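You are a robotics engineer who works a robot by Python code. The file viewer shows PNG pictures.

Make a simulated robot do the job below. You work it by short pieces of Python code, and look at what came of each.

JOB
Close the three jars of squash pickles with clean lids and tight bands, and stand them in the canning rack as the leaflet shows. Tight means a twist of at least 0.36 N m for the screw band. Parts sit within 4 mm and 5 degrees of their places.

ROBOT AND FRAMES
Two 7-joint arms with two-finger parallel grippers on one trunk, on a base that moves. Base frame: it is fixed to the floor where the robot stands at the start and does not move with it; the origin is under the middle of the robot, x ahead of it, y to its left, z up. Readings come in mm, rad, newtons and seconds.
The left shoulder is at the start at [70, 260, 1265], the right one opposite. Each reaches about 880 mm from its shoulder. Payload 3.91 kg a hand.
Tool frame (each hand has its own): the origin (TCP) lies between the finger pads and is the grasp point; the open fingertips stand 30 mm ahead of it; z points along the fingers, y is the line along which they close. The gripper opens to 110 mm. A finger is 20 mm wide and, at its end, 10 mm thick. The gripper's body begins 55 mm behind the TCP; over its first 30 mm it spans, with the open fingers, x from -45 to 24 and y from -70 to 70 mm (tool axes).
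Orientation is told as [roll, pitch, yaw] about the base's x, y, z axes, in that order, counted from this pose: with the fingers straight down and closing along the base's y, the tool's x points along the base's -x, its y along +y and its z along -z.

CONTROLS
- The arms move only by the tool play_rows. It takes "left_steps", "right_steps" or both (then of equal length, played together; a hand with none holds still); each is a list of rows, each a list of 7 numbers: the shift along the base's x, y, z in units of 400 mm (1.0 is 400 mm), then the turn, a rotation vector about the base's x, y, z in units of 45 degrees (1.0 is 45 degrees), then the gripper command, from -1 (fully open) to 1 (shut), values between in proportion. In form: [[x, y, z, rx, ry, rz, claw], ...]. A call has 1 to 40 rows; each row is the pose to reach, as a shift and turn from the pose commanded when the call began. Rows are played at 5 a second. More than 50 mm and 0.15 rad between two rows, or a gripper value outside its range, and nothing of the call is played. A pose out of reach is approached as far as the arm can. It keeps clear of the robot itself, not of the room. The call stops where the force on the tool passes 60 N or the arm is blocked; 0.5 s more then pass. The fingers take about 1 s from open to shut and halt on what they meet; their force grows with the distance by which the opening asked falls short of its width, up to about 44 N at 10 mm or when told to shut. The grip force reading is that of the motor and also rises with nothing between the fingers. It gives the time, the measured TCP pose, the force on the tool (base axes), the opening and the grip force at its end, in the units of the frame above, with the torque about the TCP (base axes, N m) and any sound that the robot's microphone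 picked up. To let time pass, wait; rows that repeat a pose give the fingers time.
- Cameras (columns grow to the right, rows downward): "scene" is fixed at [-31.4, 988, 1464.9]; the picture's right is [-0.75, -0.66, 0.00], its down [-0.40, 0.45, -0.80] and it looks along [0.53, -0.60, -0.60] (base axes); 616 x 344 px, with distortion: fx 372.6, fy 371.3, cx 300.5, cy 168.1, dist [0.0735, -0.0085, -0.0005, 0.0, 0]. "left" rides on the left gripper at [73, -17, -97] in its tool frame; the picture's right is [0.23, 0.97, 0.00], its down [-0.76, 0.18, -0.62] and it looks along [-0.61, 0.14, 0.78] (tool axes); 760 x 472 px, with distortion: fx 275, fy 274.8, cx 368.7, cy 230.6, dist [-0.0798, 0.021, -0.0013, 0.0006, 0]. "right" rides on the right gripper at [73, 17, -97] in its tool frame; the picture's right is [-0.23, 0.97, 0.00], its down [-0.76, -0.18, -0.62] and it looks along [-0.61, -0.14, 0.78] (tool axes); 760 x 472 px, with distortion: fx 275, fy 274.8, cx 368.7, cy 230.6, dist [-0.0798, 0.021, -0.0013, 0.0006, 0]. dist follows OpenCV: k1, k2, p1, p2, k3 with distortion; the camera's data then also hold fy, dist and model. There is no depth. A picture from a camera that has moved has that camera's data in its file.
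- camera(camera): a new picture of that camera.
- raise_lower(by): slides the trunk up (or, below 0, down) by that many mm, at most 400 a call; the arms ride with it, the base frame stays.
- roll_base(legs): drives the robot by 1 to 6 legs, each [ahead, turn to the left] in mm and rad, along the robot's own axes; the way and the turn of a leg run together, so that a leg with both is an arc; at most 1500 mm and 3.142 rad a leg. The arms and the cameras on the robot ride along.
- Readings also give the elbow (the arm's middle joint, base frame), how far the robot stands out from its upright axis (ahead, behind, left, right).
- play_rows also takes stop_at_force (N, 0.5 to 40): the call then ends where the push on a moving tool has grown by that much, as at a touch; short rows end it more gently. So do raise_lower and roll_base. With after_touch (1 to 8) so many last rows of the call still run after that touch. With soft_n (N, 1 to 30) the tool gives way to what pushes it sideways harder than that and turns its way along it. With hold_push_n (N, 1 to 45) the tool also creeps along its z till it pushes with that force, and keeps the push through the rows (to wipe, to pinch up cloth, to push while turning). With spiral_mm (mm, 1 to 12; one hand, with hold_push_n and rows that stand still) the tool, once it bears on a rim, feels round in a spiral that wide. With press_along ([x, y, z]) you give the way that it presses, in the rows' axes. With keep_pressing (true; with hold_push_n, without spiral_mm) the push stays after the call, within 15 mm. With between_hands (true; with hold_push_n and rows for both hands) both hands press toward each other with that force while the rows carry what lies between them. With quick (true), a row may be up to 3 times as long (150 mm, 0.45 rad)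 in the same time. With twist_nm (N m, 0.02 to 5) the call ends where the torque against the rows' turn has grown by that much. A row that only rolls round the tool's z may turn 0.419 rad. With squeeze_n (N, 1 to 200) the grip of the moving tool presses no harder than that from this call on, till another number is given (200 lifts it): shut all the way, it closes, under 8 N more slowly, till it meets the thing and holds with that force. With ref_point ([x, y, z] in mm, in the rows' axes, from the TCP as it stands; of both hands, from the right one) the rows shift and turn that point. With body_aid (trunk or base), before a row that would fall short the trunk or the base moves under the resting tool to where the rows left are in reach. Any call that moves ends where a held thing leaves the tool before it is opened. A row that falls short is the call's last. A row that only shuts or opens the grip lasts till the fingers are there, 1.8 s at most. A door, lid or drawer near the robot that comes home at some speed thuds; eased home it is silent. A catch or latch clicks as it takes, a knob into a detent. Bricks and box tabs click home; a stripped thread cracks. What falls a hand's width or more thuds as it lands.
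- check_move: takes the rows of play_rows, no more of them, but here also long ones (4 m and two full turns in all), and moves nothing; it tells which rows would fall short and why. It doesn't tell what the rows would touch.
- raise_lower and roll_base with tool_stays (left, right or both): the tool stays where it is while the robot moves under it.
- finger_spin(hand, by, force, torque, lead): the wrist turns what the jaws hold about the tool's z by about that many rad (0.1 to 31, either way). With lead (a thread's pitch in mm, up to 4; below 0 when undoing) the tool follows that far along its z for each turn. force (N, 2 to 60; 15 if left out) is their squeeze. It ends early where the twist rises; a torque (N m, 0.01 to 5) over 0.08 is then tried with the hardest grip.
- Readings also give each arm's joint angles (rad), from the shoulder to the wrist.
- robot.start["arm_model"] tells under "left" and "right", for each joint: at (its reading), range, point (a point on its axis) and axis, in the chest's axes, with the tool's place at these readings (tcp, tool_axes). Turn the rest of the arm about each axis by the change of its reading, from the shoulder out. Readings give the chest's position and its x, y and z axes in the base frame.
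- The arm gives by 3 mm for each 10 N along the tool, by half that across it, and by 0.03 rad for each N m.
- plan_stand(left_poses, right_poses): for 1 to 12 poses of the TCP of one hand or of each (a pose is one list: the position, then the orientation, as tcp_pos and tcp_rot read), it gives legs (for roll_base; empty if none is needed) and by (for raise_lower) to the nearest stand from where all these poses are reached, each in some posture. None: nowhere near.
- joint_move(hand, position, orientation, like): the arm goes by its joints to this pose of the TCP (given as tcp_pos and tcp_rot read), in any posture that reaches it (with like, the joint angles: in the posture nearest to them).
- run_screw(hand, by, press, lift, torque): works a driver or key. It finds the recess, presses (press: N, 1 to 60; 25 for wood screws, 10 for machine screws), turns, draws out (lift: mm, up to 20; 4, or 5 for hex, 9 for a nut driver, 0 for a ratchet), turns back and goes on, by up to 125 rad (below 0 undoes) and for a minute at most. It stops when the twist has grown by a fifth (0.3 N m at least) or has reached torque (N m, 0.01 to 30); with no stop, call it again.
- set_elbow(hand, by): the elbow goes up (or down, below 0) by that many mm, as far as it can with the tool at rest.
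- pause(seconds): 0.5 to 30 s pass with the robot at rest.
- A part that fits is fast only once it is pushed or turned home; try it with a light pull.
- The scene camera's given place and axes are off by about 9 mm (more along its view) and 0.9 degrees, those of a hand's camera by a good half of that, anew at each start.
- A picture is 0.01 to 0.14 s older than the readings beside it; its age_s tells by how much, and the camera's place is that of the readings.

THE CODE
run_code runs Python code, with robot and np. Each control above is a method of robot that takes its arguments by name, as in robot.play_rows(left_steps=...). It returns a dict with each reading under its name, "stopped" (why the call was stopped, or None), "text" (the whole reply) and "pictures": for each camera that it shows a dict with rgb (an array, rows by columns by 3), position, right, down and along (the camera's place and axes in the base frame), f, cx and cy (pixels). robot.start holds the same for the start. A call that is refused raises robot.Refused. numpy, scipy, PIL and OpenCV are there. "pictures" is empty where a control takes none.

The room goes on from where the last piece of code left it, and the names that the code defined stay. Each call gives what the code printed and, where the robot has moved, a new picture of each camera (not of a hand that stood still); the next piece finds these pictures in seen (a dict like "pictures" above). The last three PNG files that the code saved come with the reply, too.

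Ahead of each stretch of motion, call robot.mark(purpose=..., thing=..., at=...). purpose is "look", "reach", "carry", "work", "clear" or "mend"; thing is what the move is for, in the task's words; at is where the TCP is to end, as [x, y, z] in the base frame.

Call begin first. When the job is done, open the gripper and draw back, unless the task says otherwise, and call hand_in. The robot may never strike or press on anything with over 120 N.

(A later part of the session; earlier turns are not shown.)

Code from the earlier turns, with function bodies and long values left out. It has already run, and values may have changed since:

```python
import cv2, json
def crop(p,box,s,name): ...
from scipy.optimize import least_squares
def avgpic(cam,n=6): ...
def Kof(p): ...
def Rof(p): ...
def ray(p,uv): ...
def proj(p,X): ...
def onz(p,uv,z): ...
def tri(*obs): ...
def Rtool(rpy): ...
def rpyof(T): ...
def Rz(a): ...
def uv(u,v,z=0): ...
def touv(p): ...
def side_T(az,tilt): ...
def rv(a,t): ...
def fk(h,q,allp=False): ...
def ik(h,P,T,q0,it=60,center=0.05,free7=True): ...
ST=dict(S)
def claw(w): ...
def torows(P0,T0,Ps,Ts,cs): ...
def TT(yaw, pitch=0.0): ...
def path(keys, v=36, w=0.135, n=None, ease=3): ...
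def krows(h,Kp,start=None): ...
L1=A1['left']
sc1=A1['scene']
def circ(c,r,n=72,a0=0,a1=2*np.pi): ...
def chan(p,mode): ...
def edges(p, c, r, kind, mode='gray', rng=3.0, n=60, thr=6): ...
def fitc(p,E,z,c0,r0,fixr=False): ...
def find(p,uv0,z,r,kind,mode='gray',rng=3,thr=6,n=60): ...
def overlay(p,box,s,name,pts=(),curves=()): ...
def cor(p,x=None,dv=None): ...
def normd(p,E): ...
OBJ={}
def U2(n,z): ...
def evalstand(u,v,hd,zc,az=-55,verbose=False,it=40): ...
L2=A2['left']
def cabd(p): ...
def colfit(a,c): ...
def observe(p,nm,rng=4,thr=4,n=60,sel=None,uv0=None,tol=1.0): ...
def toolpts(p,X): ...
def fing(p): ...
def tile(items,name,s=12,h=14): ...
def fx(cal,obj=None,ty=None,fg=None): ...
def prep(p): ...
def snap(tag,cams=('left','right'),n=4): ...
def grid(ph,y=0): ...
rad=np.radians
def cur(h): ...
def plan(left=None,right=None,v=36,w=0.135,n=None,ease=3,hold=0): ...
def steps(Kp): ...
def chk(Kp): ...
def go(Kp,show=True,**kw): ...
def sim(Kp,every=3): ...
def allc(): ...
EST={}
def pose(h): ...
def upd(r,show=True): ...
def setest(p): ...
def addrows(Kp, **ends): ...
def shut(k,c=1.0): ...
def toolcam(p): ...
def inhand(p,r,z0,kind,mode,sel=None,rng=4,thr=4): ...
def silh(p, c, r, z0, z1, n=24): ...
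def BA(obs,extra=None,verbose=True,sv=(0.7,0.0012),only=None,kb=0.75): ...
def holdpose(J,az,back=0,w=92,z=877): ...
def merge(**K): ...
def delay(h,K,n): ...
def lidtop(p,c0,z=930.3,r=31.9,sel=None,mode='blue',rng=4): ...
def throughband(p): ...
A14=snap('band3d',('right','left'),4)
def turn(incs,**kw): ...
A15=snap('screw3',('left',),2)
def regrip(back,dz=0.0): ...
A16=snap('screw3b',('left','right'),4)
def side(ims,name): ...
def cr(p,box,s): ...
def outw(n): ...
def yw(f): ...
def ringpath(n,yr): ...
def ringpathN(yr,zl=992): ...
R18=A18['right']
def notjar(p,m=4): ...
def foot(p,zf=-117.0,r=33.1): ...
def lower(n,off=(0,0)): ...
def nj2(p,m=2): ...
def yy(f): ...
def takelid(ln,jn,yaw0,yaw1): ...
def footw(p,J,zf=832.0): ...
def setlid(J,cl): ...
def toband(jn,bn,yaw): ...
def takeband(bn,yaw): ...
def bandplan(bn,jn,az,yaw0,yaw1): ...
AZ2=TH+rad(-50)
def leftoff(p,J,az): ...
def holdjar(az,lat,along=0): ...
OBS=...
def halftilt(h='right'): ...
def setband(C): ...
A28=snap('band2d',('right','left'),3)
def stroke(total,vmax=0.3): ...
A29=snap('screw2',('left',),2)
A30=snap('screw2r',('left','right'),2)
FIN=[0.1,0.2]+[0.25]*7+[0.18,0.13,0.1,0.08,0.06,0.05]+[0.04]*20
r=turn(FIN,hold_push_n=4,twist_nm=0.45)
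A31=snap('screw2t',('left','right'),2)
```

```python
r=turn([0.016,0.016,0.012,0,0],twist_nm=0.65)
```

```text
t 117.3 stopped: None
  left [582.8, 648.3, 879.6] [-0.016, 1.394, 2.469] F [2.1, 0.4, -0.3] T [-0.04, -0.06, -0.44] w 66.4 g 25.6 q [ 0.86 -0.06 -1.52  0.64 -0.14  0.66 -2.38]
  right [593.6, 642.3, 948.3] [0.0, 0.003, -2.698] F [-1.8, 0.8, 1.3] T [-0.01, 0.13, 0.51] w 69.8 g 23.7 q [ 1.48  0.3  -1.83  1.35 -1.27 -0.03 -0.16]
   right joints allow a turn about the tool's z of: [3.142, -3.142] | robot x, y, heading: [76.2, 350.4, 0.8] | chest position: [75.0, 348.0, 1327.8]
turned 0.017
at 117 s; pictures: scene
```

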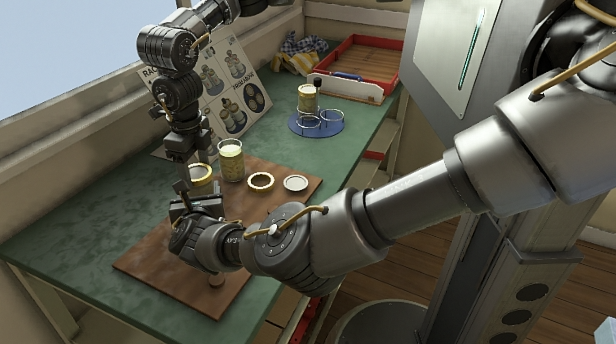

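```python
KNOB=tri((cor(sc1),(318,78.5)),(cor(L1,dv=L1['dv']),(713,184.5)))[0]; print('knob top',KNOB)
POST=OBJ['disc0'].copy()
def cyl_d(P,c,r,z0,z1):
    a=np.linalg.norm(P[:,:2]-c,axis=1)-r; b=np.maximum(z0-P[:,2],P[:,2]-z1)
    return np.where((a<0)&(b<0),np.maximum(a,b),np.hypot(np.maximum(a,0),np.maximum(b,0))).min()
def clear(K,obst,jar=True,w=70):
    Kd=np.array([np.interp(np.linspace(0,len(K)-1,len(K)*5),np.arange(len(K)),K[:,j]) for j in range(6)]).T
    fp=np.array([[x,s*(w/2+y),z] for s in(-1,1) for x in(-11,0,11) for y in(0,7,15) for z in np.arange(-55,31,8.5)]+[[x,y,-55] for x in(-45,-24,0,24) for y in np.arange(-70,71,10)]+[[x,y,-90] for x in(68,85,103) for y in(0,17,35)])
    jp=np.vstack([circ([0,0,z],33.8 if z>35 else 35.4,48) for z in(18,26,34,50,70,90,105,119)])
    out={}
    for n,o in obst.items():
        df=[cyl_d(fp@TT(k[3],k[4]).T+k[:3],*o) for k in Kd]; out[n]='hand %.0f'%min(df)
        if jar: out[n]+=' jar %.0f'%min(cyl_d(jp@TT(k[3],k[4]).T+k[:3],*o) for k in Kd)
    print(out)
OBST={'knob':(POST,12.5,945,978),'post':(POST,4,823,950),'jarF':(OBJ['ringF'],35.5,823,926),'jar1':(OBJ['rim1'],33.8,830,931),'ringL':(OBJ['ringL'],39,823,856)}
k0=cur('right'); y0=k0[3]; yN=y0+((rad(221)-y0+np.pi)%(2*np.pi)-np.pi); print(np.degrees([y0,yN]))
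N_=OBJ['ringN']
KR=path([k0,[*k0[:2],1020,y0,0,1],[*uv(726,440,1062),y0,0,1],[*uv(708,290,1060),y0+0.3*(yN-y0),0,1],[*uv(672,140,1026),y0+0.6*(yN-y0),0,1],[*uv(625,35,1016),y0+0.85*(yN-y0),0,1],[*uv(603,-22,1008),yN,0,1],[*(N_+7*outw('ringN')),990,yN,0,1]],v=38)
kl=cur('left'); op=claw(92); Tl=TT(kl[3],kl[4])
KL=np.vstack([shut(kl,op),path([shut(kl,op),[*(kl[:3]-62*Tl[:,2]),AZ2-np.pi,rad(80),op]],v=20,ease=2)])
Kp=merge(right=delay('right',KR,1),left=KL)
print(np.c_[[touv(k[:3]) for k in Kp['right']],np.degrees(Kp['right'][:,3])].round()); clear(Kp['right'],OBST)
Kt=addrows(Kp,right=[[*N_,980,yN,0,1],[*N_,941,yN,0,1]]); chk(Kt); clear(Kt['right'][-3:],OBST)
```

```text
knob top [639.3  147.23 981.97]
[-154.58 -139.  ]
[[ 733.  477.  948. -155.]
 [ 733.  477.  959. -155.]
 [ 733.  477.  980. -155.]
 [ 733.  477. 1012. -155.]
 [ 731.  465. 1046. -155.]
 [ 725.  433. 1062. -155.]
 [ 721.  396. 1062. -154.]
 [ 718.  359. 1061. -152.]
 [ 714.  322. 1061. -151.]
 [ 707.  285. 1060. -150.]
 [ 699.  249. 1054. -149.]
 [ 690.  214. 1045. -148.]
 [ 682.  179. 1034. -146.]
 [ 673.  144. 1026. -145.]
 [ 661.  109. 1023. -144.]
 [ 644.   75. 1020. -143.]
 [ 628.   42. 1017. -142.]
 [ 614.    7. 1013. -140.]
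 [ 603.  -22. 1008. -139.]
 [ 604.  -40.  997. -139.]
 [ 607.  -48.  990. -139.]]
{'knob': 'hand 6 jar 4', 'post': 'hand 35 jar 14', 'jarF': 'hand 51 jar 27', 'jar1': 'hand 44 jar 10', 'ringL': 'hand 110 jar 28'}
23 rows: every row is in reach
{'knob': 'hand 23 jar 4', 'post': 'hand 49 jar 12', 'jarF': 'hand 31 jar 19', 'jar1': 'hand 317 jar 341', 'ringL': 'hand 62 jar 17'}
at 117 s; pictures: scene
```

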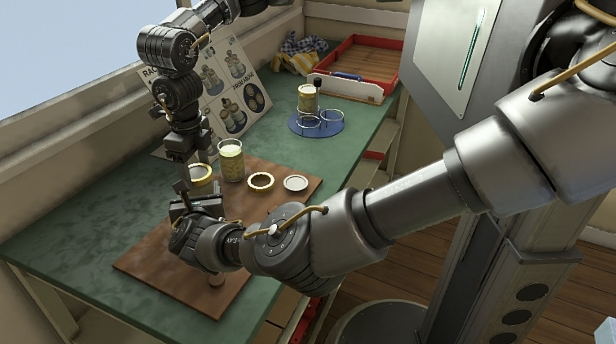

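```python
kc=[circ([*POST,z],12,50) for z in(952,978)]
c18=cor(R18,dv=R18['dv']); cl2=cor(L2)
overlay(c18,(340,230,430,310),8,'a.png',curves=kc); overlay(cl2,(280,205,350,285),9,'b.png',curves=kc); overlay(cor(L1,dv=L1['dv']),(665,150,745,215),9,'c.png',curves=kc)
KR=path([k0,[*k0[:2],1020,y0,0,1],[*uv(726,442,1064),y0,0,1],[*uv(708,290,1062),y0+0.3*(yN-y0),0,1],[*uv(668,140,1028),y0+0.6*(yN-y0),0,1],[*uv(612,35,1018),y0+0.85*(yN-y0),0,1],[*uv(593,-22,1008),yN,0,1],[*(N_+9*outw('ringN')),990,yN,0,1]],v=38)
Kp=merge(right=delay('right',KR,1),left=KL); OBST['knob']=(POST,12.5,948,981)
clear(Kp['right'],OBST); Kt=addrows(Kp,right=[[*N_,980,yN,0,1],[*N_,941,yN,0,1]]); chk(Kt)
```

```text
{'knob': 'hand 9 jar 13', 'post': 'hand 40 jar 22', 'jarF': 'hand 53 jar 29', 'jar1': 'hand 44 jar 12', 'ringL': 'hand 110 jar 29'}
23 rows: every row is in reach
at 117 s; pictures: scene, a.png, b.png, c.png
```

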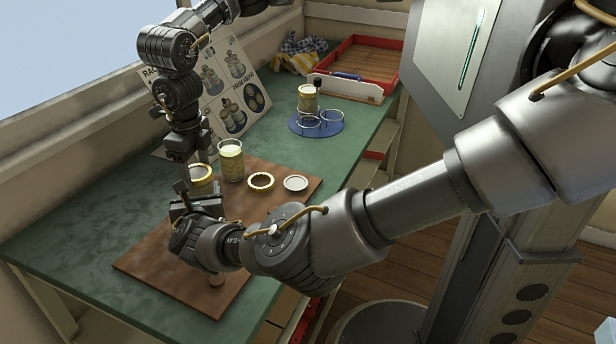

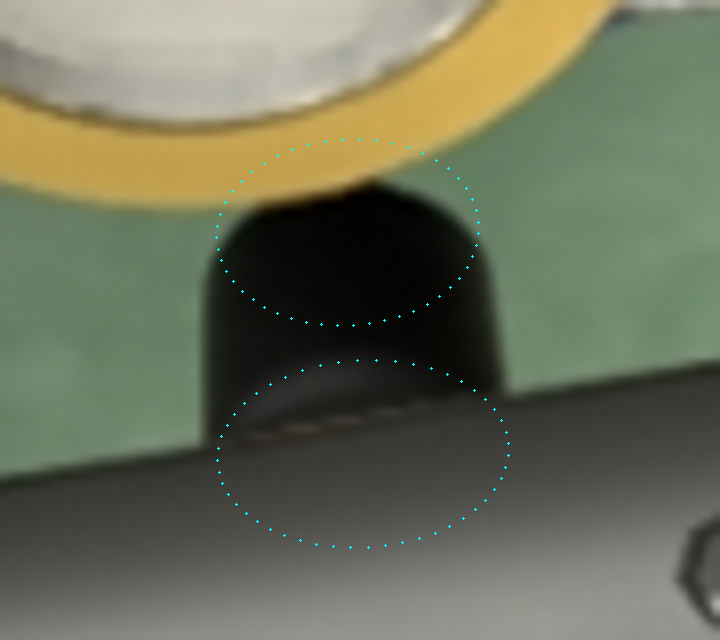

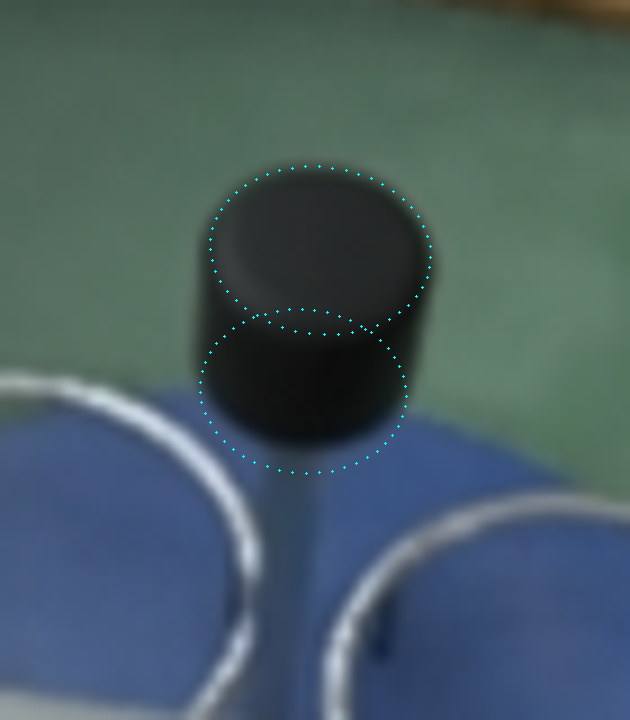

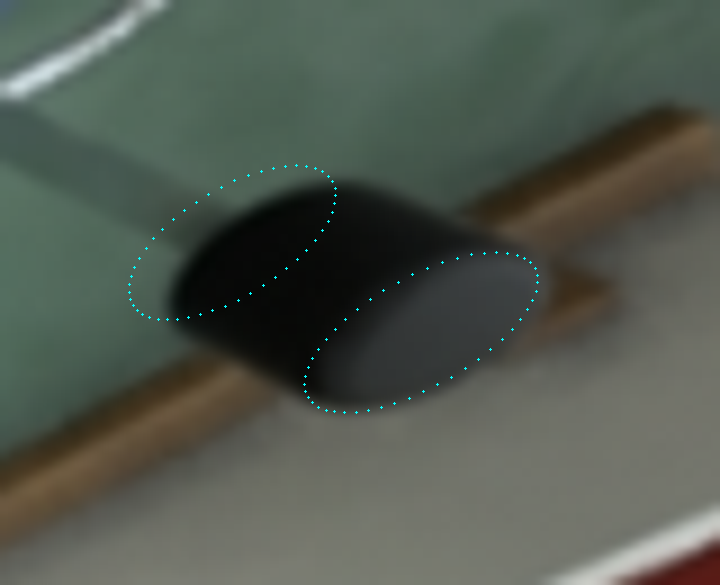

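```python
robot.mark(purpose='carry',thing='closed jar',at=[*N_.round(1).tolist(),942])
go(Kp)
A32=snap('rackN',('right','scene'),4); R32=A32['right']
overlay(cor(R32),(160,0,560,290),3.4,'a.png',curves=allc())
crop(A32['scene'],(270,40,380,150),8,'b.png')
```

```text
t 123.0 stopped: None
  left [534.2, 685.3, 890.6] [-0.004, 1.391, 2.523] F [-0.2, 0.4, 0.6] T [-0.02, -0.02, 0.0] w 91.5 g 0.0 q [ 0.83  0.17 -1.49  0.98 -0.12  0.52 -2.36]
  right [597.9, 102.8, 990.0] [0.002, 0.0, -2.445] F [0.8, -1.0, -4.1] T [-0.01, -0.03, -0.03] w 69.8 g 23.9 q [ 1.38  1.87 -1.78  2.3  -1.23 -0.22 -1.08]
   left joints allow a turn about the tool's z of: [1.571, -6.283] | right joints allow a turn about the tool's z of: [4.014, -1.92] | robot x, y, heading: [76.2, 350.4, 0.8] | chest position: [74.9, 347.7, 1328.7]
  err right [-0.64  1.54  0.  ] [-0.09 -0.07 -1.09]
  err left [-0.27 -0.27  0.1 ] [0.21 0.22 0.58]
at 123 s; pictures: scene, right, left, a.png, b.png
```

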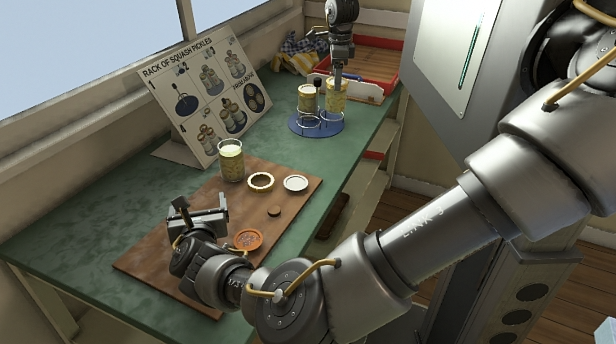

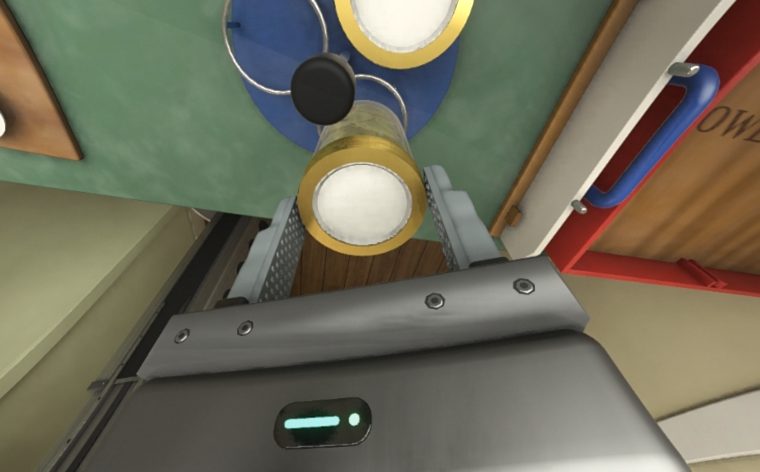

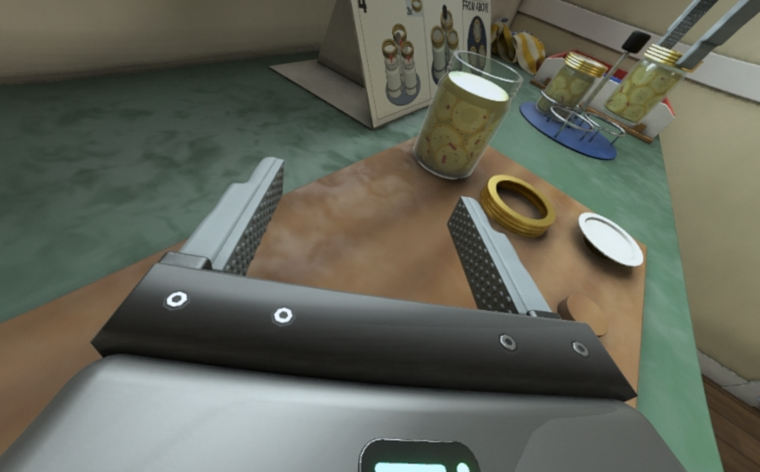

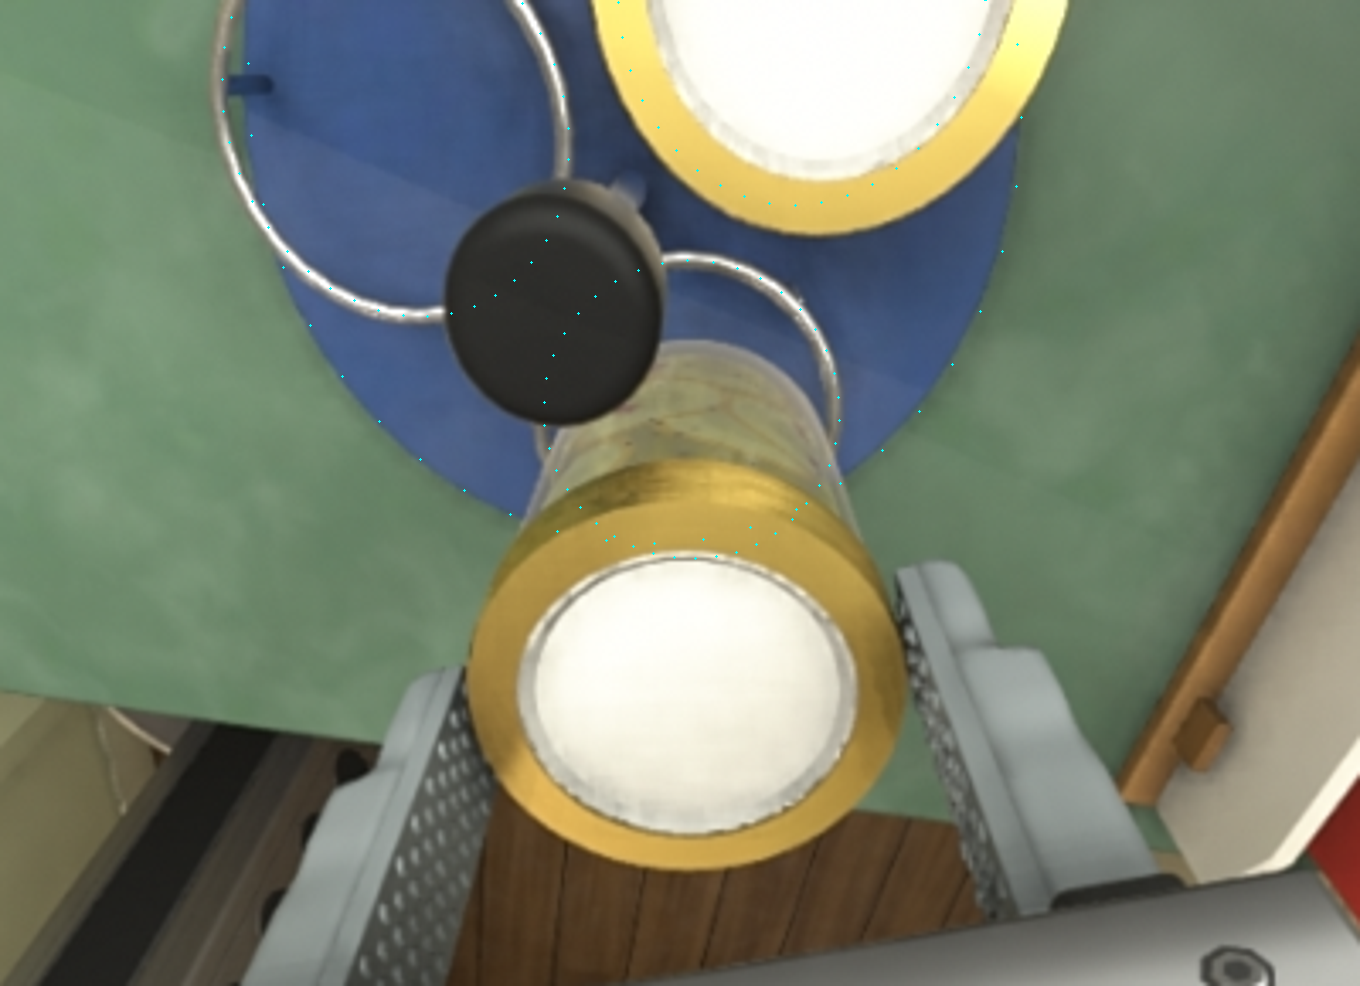

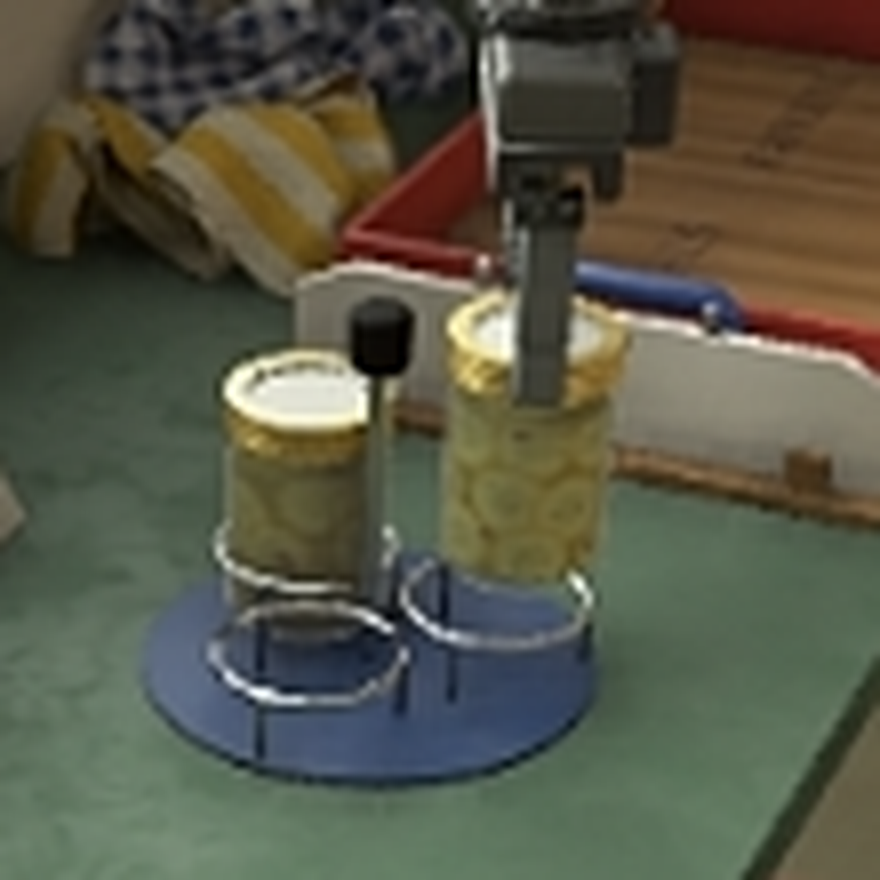

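```python
def notknob(p):
    cp=cor(p); H=cv2.convexHull(np.vstack([proj(cp,circ([*POST,z],13)) for z in(955,979)]).astype(np.float32))
    HJ=[cv2.convexHull(np.vstack([proj(cp,circ([*OBJ[n],z],35.6)) for z in(825,925)]).astype(np.float32)) for n in FILLED]
    f=notjar(p,2)
    return lambda E:f(E)&np.array([all(cv2.pointPolygonTest(h,(float(e[0]),float(e[1])),True)<-4 for h in [H]+HJ) for e in E],bool)
FILLED=['ringF']
new=[observe(R32,n,3,n=120,sel=notknob(R32)) for n in('disc0','ringL','ringN')]
OBS+=new; BA(OBS,verbose=3,only=['ringF','ringL','ringN','disc0']); setest(R32)
def foot2(p,zf,sel=None):
    q=toolcam(p); c=np.array([0,0,zf])
    for rg in(3,1.5):
        E=edges(q,c,33.1,'out','rg',rg,120,2); E=E[E[:,1]<128]
        if sel is not None: E=E[sel(E)]
        c,_,res=fitc(q,E,zf,c,33.1,fixr=True)
    print('foot',c,len(E),np.median(np.abs(res))); return c,E
cf,Ef=foot2(R32,-116.3,sel=lambda E:E[:,0]>360); foot(A31['right'],-116.3)
inhand(R32,35.0,-18,'out','rg',sel=lambda E:E[:,1]>205)
overlay(R32,(210,0,490,200),5,'a.png',[o[2] for o in new]+[Ef])
```

```text
right rackN disc0 d [0.01 1.35] 45 med 0.09
right rackN ringL d [0.27 0.86] 60 med 0.08
right rackN ringN d [0.29 1.06] 32 med 0.08
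cost 185 ('left', array([-2.15, -0.67, -0.33]), array([0.17, 0.21, 0.27])) ('right', array([  3.89,  -0.52, -10.91]), array([ 0.01, -0.01,  0.62]))
{'bandi': array([845.16,  26.69]), 'disc': array([823.24,  96.05]), 'lid': array([845.23,  32.23]), 'rim': array([928.85,  29.88]), 'ring': array([853.37,  37.62])}
disc0 [643.67 141.61] sd [0.35 0.33]
ringF [693.49 124.64] sd [0.37 0.34]
ringL [634.44 192.68] sd [0.32 0.31]
ringN [605.32 107.33] sd [0.36 0.35]
right rackN disc0 45 sd 0.16 mean 0.03
right rackN ringL 60 sd 0.17 mean 0.08
right rackN ringN 32 sd 0.13 mean 0.08
est right [598.23 102.65 990.65] vs reading [ 0.33 -0.15  0.65] rpy deg [   0.07   -0.01 -140.12]
foot [   0.65    0.33 -116.3 ] 24 0.01757538504939049
foot [   0.52    0.18 -116.3 ] 33 0.09195713655483218
in hand [  2.28  -0.58 -19.75] 45 med 0.06
at 123 s; pictures: a.png
```

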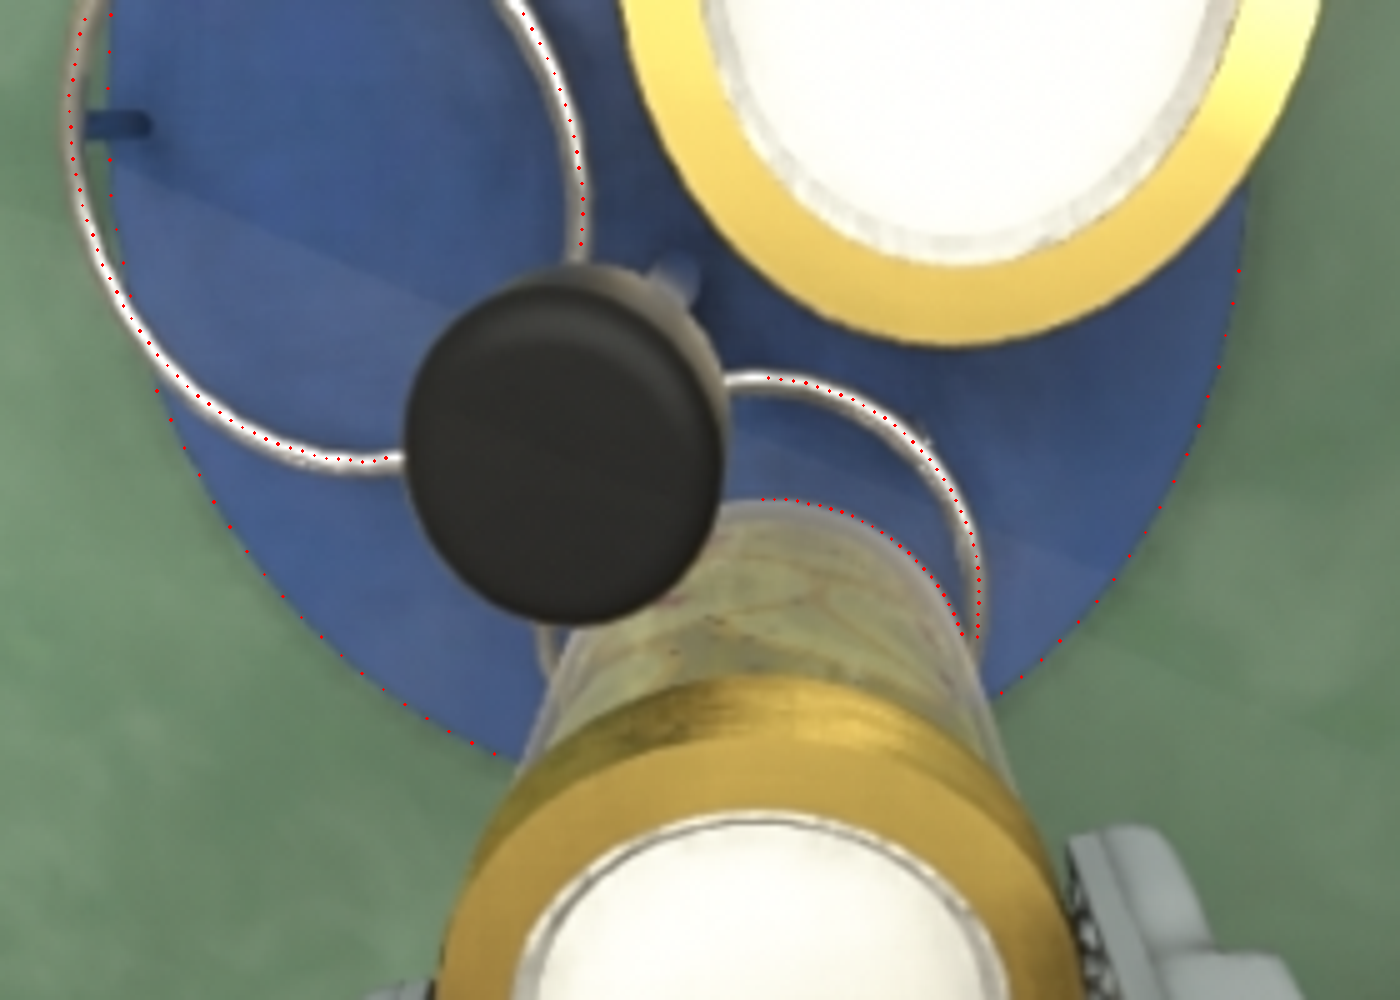

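```python
off=Rz(cur('right')[3])[:2,:2]@np.array([0.6,0.2])
lower('ringN',off)
A33=snap('rackNd',('right','scene'),4); R33=A33['right']
overlay(cor(R33),(200,0,520,270),4,'a.png',curves=allc())
crop(A33['scene'],(270,50,380,150),8,'b.png')
```

```text
t 126.2 stopped: stopped in row 11 (right hand): the force on the tool changed by as much as was asked; the commanded pose now lies on the row's line, as far along as the tool got
  left [534.3, 685.0, 890.7] [-0.004, 1.391, 2.525] F [0.2, -0.3, -0.3] T [0.0, -0.02, 0.01] w 91.5 g 0.1 q [ 0.83  0.17 -1.49  0.98 -0.12  0.52 -2.36]
  right [606.8, 106.9, 943.0] [0.002, 0.0, -2.445] F [-0.2, 0.3, -4.6] T [0.01, -0.01, 0.04] w 69.8 g 23.7 q [ 1.31  1.79 -1.93  2.2  -1.03 -0.29 -1.15]
   right joints allow a turn about the tool's z of: [4.014, -1.745] | robot x, y, heading: [76.2, 350.4, 0.8] | chest position: [75.0, 347.5, 1328.7] | stopped in row 11 (right hand): the force on the tool changed by as much as was asked; the commanded pose now lies on the row's line, as far along as the tool got
  err right [ 1.14 -0.97  3.5 ] [-0.09 -0.07  0.03]
at 126 s; pictures: scene, right, a.png, b.png
```

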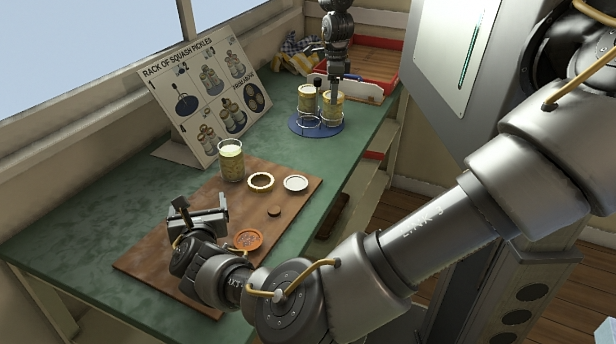

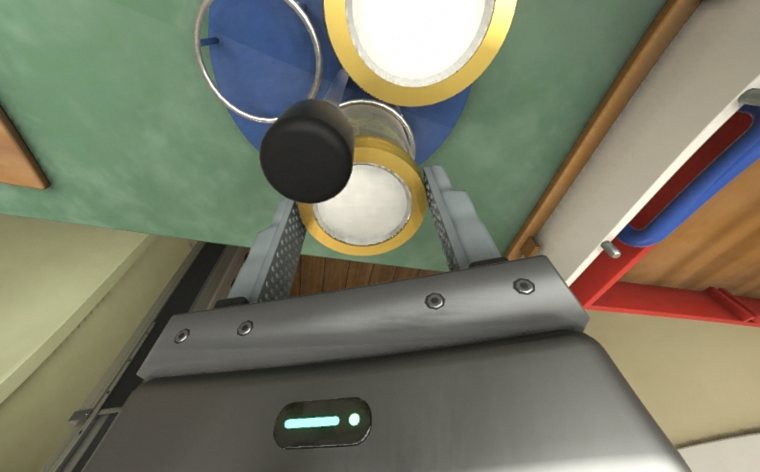

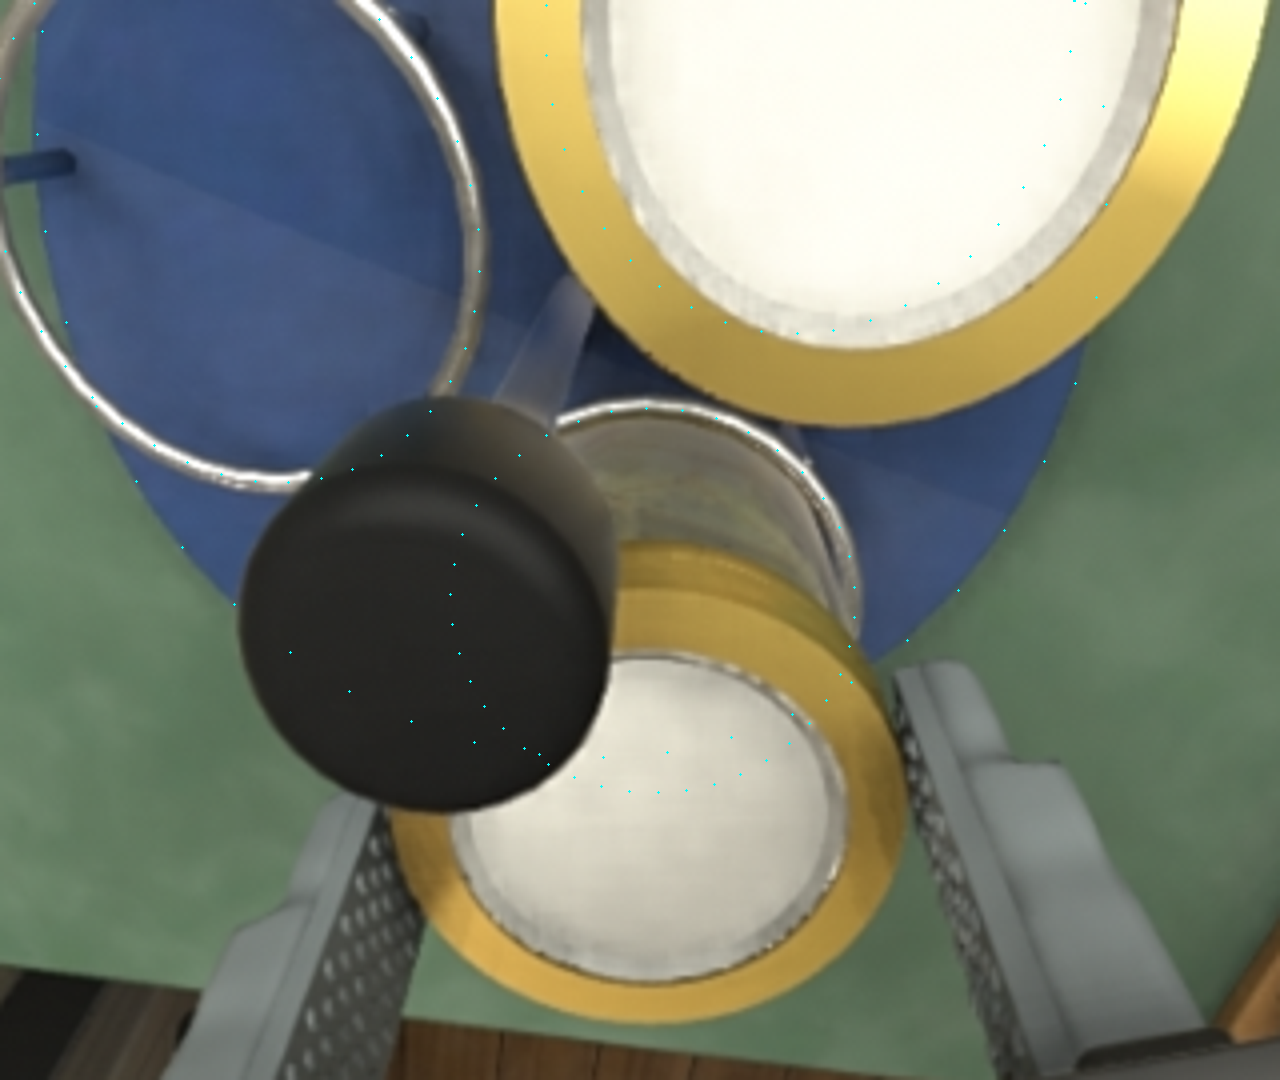

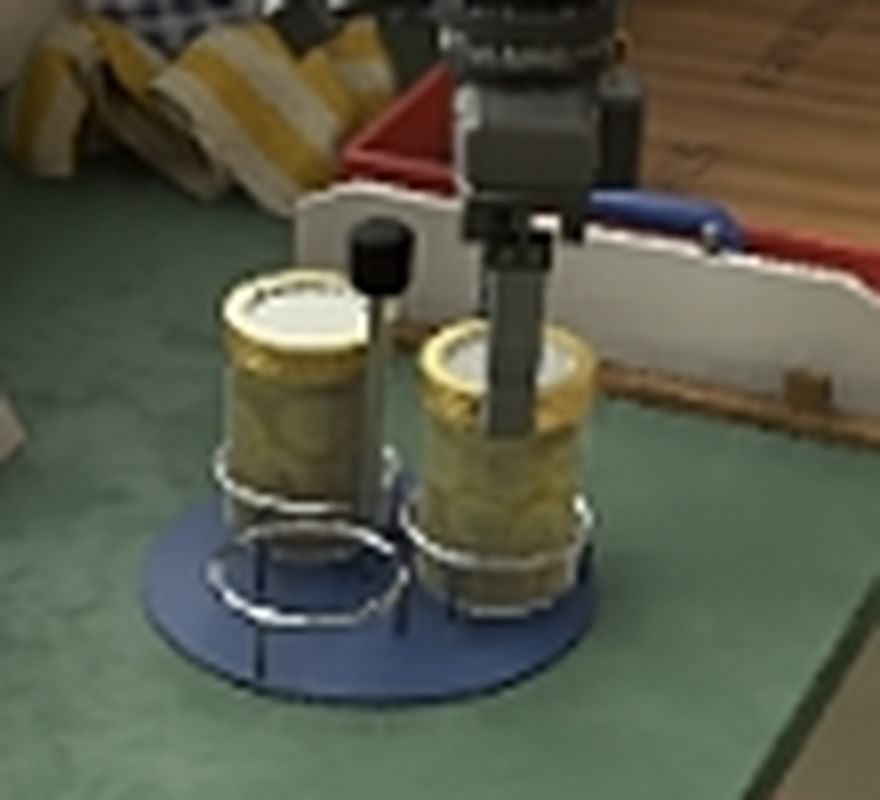

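```python
new=[observe(R33,n,3,n=120,sel=notknob(R33)) for n in('disc0','ringL')]
OBS+=new; BA(OBS,verbose=2,only=['ringF','ringL','ringN']); setest(R33)
print('jar N - ring',EST['right'][0][:2]+off-OBJ['ringN'])
def bandtop(p,C,z=924.3,sel=None):
    cp=cor(p,dv=p.get('dv')); c=np.r_[C,z]; im=p['rgb'].astype(float)
    q=dict(cp); g=np.clip(128+(im[...,0]-im[...,2]),0,255); q['rgb']=np.repeat(g[...,None],3,2)
    for rg in(5,3,1.5):
        E=edges(q,c,26.75,'in','gray',rg,120,5)
        if sel is not None: E=E[sel(E)]
        f=lambda x:np.linalg.norm(onz(cp,E,x[2])[:,:2]-x[:2],axis=1)-26.75
        o=least_squares(lambda x:np.r_[f(x),(x[2]-z)*0.3],c,loss='cauchy',f_scale=0.3); c=o.x
    print('band top',c,'off ring',c[:2]-C,len(E),'med %.2f'%np.median(np.abs(f(c)))); return c,E
bandtop(R33,OBJ['ringF']);
k0=cur('right'); op=claw(84)
k1=k0.copy(); k1[:2]+=0.5*(OBJ['ringN']-off-k0[:2]); k1[2]-=1.0
y0=k0[3]; y1=rad(4); Lp=OBJ['lid1']
K=path([shut(k1,op),[*k1[:2],985,yy(0.0),0,op],[*uv(606,0,1018),yy(0.1),0,op],[*uv(630,130,1012),yy(0.5),0,op],[*uv(590,265,965),yy(0.86),0,op],[*Lp,915,y1,0,op]],v=42,w=0.142)
Kp={'right':np.vstack([k1,shut(k1,op),K])}
print(np.c_[[touv(k[:3]) for k in Kp['right']],np.degrees(Kp['right'][:,3])].round())
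OBST['jarN']=(OBJ['ringN'],35.5,823,926); OBST['knob']=(POST,12.7,955,979)
clear(Kp['right'],OBST,jar=False,w=84); chk(Kp)
```

```text
right rackNd disc0 d [0.33 0.61] 31 med 0.08
right rackNd ringL d [0.51 0.59] 75 med 0.11
cost 191 ('left', array([-2.15, -0.67, -0.3 ]), array([0.17, 0.21, 0.26])) ('right', array([  3.89,  -0.51, -10.87]), array([ 0.01, -0.01,  0.61]))
{'bandi': array([845.16,  26.69]), 'disc': array([823.24,  96.07]), 'lid': array([845.23,  32.23]), 'rim': array([928.84,  29.88]), 'ring': array([853.34,  37.63])}
ringF [693.56 124.72] sd [0.35 0.32]
ringL [634.52 192.75] sd [0.3  0.29]
ringN [605.4  107.41] sd [0.34 0.33]
right rackNd disc0 31 sd 0.24 mean 0.08
right rackNd ringL 75 sd 0.27 mean 0.04
est right [605.36 106.97 943.09] vs reading [-1.44  0.07  0.09] rpy deg [   0.05    0.04 -140.2 ]
jar N - ring [-0.37 -0.98]
band top [692.51 125.22 925.4 ] off ring [-1.04  0.5 ] 63 med 0.03
[[ 613.  -44.  942. -140.]
 [ 613.  -44.  942. -140.]
 [ 613.  -44.  954. -140.]
 [ 613.  -44.  977. -140.]
 [ 610.  -31. 1005. -136.]
 [ 606.   -6. 1017. -128.]
 [ 608.   14. 1018. -120.]
 [ 611.   33. 1018. -112.]
 [ 615.   51. 1017. -104.]
 [ 618.   68. 1016.  -96.]
 [ 622.   85. 1015.  -89.]
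 [ 625.  102. 1014.  -81.]
 [ 628.  119. 1013.  -73.]
 [ 631.  138. 1011.  -65.]
 [ 629.  157. 1008.  -57.]
 [ 625.  178. 1002.  -49.]
 [ 619.  199.  996.  -41.]
 [ 610.  220.  987.  -33.]
 [ 601.  242.  978.  -25.]
 [ 591.  262.  967.  -17.]
 [ 581.  281.  953.  -10.]
 [ 571.  298.  936.   -3.]
 [ 563.  308.  922.    2.]
 [ 559.  314.  915.    4.]]
{'knob': 'hand 8', 'post': 'hand 38', 'jarF': 'hand 32', 'jar1': 'hand 76', 'ringL': 'hand 62', 'jarN': 'hand 6'}
24 rows: every row is in reach
at 126 s; pictures: scene
```

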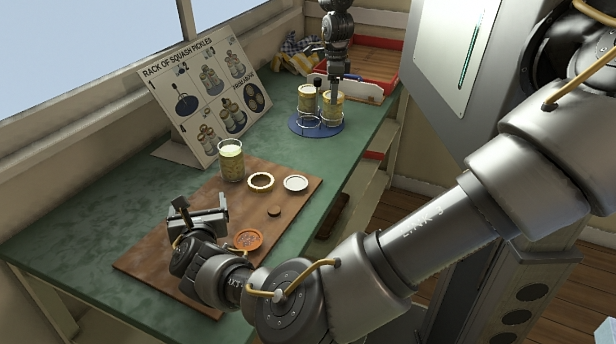

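```python
K=path([shut(k1,op),[*k1[:2],990,yy(0.0),0,op],[*uv(604,-3,1024),yy(0.1),0,op],[*uv(628,130,1015),yy(0.5),0,op],[*uv(590,265,965),yy(0.86),0,op],[*Lp,915,y1,0,op]],v=42,w=0.142)
Kp={'right':np.vstack([k1,shut(k1,op),K])}
clear(Kp['right'],OBST,jar=False,w=84)
if chk(Kp):
    robot.mark(purpose='reach',thing='clean lid',at=[*Lp.round(1).tolist(),870])
    go(Kp)
    A34=snap('lid1a',('right','scene'),4); R34=A34['right']
    OBS+=[observe(R34,n,4) for n in('lid1','bandi1')]
    BA(OBS,verbose=2,only=['lid1','rim1','bandi1']); setest(R34)
    overlay(cor(R34,dv=R34['dv']),(40,60,560,330),2.7,'a.png',curves=allc())
```

```text
{'knob': 'hand 14', 'post': 'hand 44', 'jarF': 'hand 32', 'jar1': 'hand 76', 'ringL': 'hand 62', 'jarN': 'hand 6'}
24 rows: every row is in reach
t 132.7 stopped: None
  left [533.8, 685.5, 890.8] [-0.004, 1.391, 2.525] F [-0.3, 0.1, 0.6] T [0.03, 0.01, 0.01] w 91.5 g 0.2 q [ 0.83  0.17 -1.5   0.98 -0.12  0.52 -2.36]
  right [465.8, 438.7, 915.8] [0.0, 0.002, 0.07] F [0.2, 0.7, -0.7] T [0.03, -0.03, 0.0] w 84.4 g 0.1 q [ 1.42  0.53 -2.05  2.27 -1.21 -0.45 -2.29]
   right joints allow a turn about the tool's z of: [5.236, -0.698] | robot x, y, heading: [76.2, 350.4, 0.8] | chest position: [74.4, 348.0, 1329.0]
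  err right [ 0.56 -2.45  0.8 ] [-0.01  0.11  0.01]
right lid1a lid1 d [ 0.23 -0.99] 60 med 0.08
right lid1a bandi1 d [ 0.4  -0.94] 38 med 0.10
cost 194 ('left', array([-2.15, -0.67, -0.31]), array([0.17, 0.21, 0.26])) ('right', array([  3.91,  -0.52, -10.86]), array([ 0.01, -0.01,  0.61]))
{'bandi': array([845.14,  26.7 ]), 'disc': array([823.28,  96.06]), 'lid': array([845.2 ,  32.24]), 'rim': array([928.83,  29.88]), 'ring': array([853.39,  37.62])}
bandi1 [539.27 495.56] sd [0.25 0.22]
lid1 [465.27 441.08] sd [0.23 0.24]
rim1 [624.11 517.2 ] sd [0.34 0.35]
right lid1a lid1 60 sd 0.10 mean 0.03
right lid1a bandi1 38 sd 0.15 mean -0.07
est right [465.05 439.9  915.88] vs reading [-0.75  1.2   0.08] rpy deg [0.07 0.07 3.94]
at 133 s; pictures: scene, right, a.png
```

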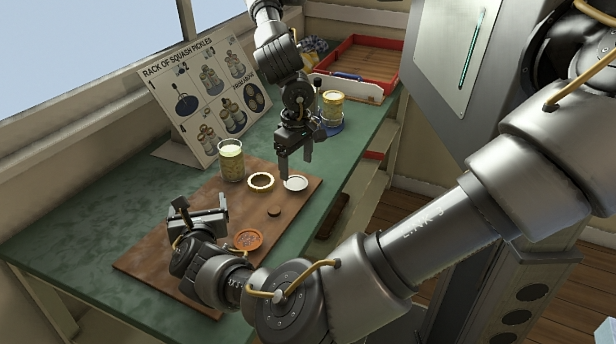

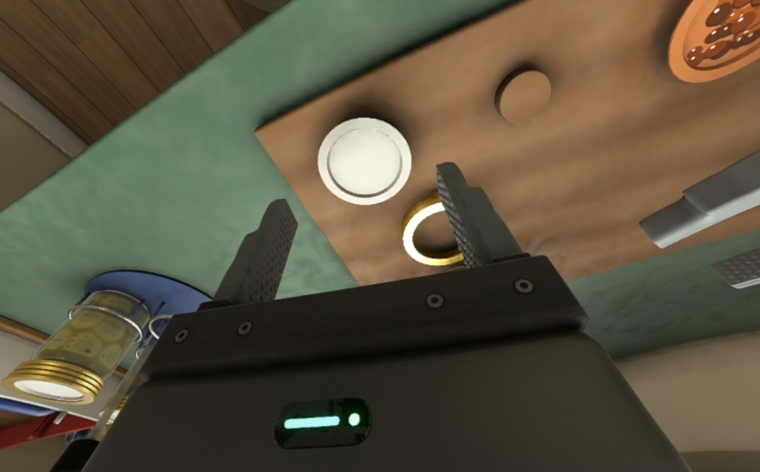

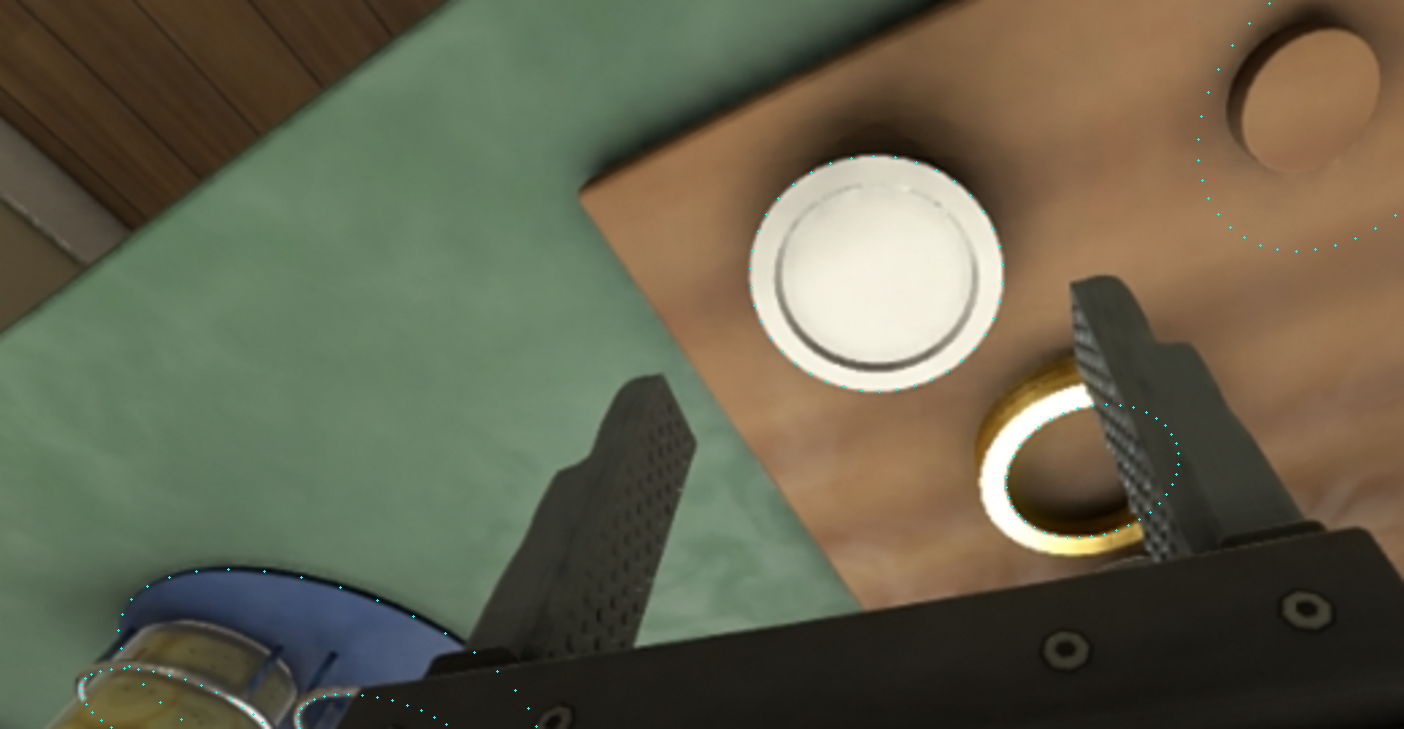

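```python
def takelid(ln,jn,yaw0,yaw1):
    Lp=OBJ[ln];J=OBJ[jn]; k0=cur('right'); tgt=Lp+0.3*(k0[:2]-Lp)
    Kp=plan(right=[[*tgt,870.5,yaw0,0,claw(76)]],v=20,ease=2)
    Kp=addrows(Kp,right=[Kp['right'][-1],shut(Kp['right'][-1])])
    r=go(Kp,squeeze_n=12)
    if r['stopped'] or not 61<ST['right_gripper_width']<65: print('CHECK'); return None
    A=snap(ln+'g',('right',),3); c,E=inhand(A['right'],32.3,-24,'out','blue')
    if np.hypot(*c[:2])>3 or len(E)<60: print('CHECK'); return None
    Kp=plan(right=[[*(Lp+0.04*(J-Lp)),920,yaw0,0,1],[*(Lp+0.5*(J-Lp)),984,0.5*(yaw0+yaw1),0,1],[*(Lp+0.985*(J-Lp)),978,yaw1,0,1],[*J,966,yaw1,0,1]],v=30)
    print(Kp['right'][:,:3].round())
    if not chk(Kp): return None
    robot.mark(purpose='carry',thing='clean lid',at=[*J.round(1).tolist(),954])
    go(Kp); return c
cl=takelid('lid1','rim1',rad(4),rad(-2))
A35=snap('lid1c',('right','left'),4); R35=A35['right']
OBS+=[observe(R35,'bandi1',3),observe(R35,'disc0',4,n=120,sel=lambda E:(E[:,0]>20)&(E[:,1]<200))]
BA(OBS,verbose=2,only=['rim1']); setest(R35)
Jf=footw(R35,OBJ['rim1']); print('tcp - foot',EST['right'][0][:2]-Jf,'tcp - rim',EST['right'][0][:2]-OBJ['rim1'])
overlay(cor(R35,dv=R35['dv']),(0,0,480,330),2.8,'a.png',curves=allc())
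```

```text
t 135.8 stopped: None
  left [533.9, 685.5, 890.7] [-0.004, 1.391, 2.525] F [-0.3, 0.4, 0.8] T [0.03, -0.01, 0.01] w 91.5 g 0.2 q [ 0.84  0.17 -1.5   0.99 -0.12  0.52 -2.36]
  right [465.9, 441.9, 870.7] [-0.005, 0.004, 0.07] F [0.4, -0.1, 0.2] T [-0.02, -0.02, -0.01] w 62.8 g 10.6 q [ 1.33  0.52 -2.08  2.14 -1.13 -0.51 -2.42]
   right joints allow a turn about the tool's z of: [5.411, -0.524] | robot x, y, heading: [76.2, 350.4, 0.8] | chest position: [75.7, 348.8, 1327.0]
  err right [0.7  1.18 0.2 ] [-0.3   0.21  0.01]
in hand [ -0.69  -0.   -25.36] 89 med 0.07
[[466. 442. 878.]
 [467. 442. 894.]
 [471. 444. 917.]
 [482. 449. 941.]
 [499. 457. 960.]
 [519. 467. 976.]
 [542. 478. 984.]
 [567. 490. 984.]
 [591. 502. 983.]
 [612. 512. 981.]
 [623. 517. 974.]
 [624. 517. 966.]]
12 rows: every row is in reach
t 138.7 stopped: None
  left [533.8, 685.5, 890.8] [-0.004, 1.391, 2.523] F [0.3, 0.8, -0.5] T [0.0, 0.0, -0.03] w 91.5 g 0.1 q [ 0.83  0.17 -1.5   0.98 -0.12  0.52 -2.36]
  right [624.8, 516.1, 966.0] [0.002, -0.003, -0.032] F [0.2, 0.5, 0.3] T [0.02, 0.01, -0.01] w 62.8 g 10.5 q [ 1.59  0.64 -1.98  1.78 -1.18 -0.07 -2.75]
   right joints allow a turn about the tool's z of: [5.76, -0.349] | robot x, y, heading: [76.2, 350.4, 0.8] | chest position: [74.0, 348.0, 1328.9]
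  err right [ 0.69 -1.1   0.  ] [ 0.11 -0.18  0.17]
right lid1c bandi1 d [ 0.12 -0.34] 43 med 0.06
right lid1c disc0 d [ 0.48 -0.64] 18 med 0.14
cost 195 ('left', array([-2.16, -0.67, -0.32]), array([0.17, 0.21, 0.26])) ('right', array([  3.91,  -0.52, -10.87]), array([ 0.01, -0.01,  0.61]))
{'bandi': array([845.16,  26.7 ]), 'disc': array([823.28,  96.04]), 'lid': array([845.22,  32.24]), 'rim': array([928.85,  29.88]), 'ring': array([853.37,  37.62])}
rim1 [624.09 517.2 ] sd [0.32 0.34]
right lid1c bandi1 43 sd 0.08 mean 0.08
right lid1c disc0 18 sd 0.13 mean -0.05
est right [623.75 516.87 965.71] vs reading [-1.05  0.77 -0.29] rpy deg [ 0.22 -0.13 -1.81]
foot - rim [-0.1  -0.31] 48
tcp - foot [-0.24 -0.02] tcp - rim [-0.34 -0.33]
at 139 s; pictures: scene, right, a.png
```

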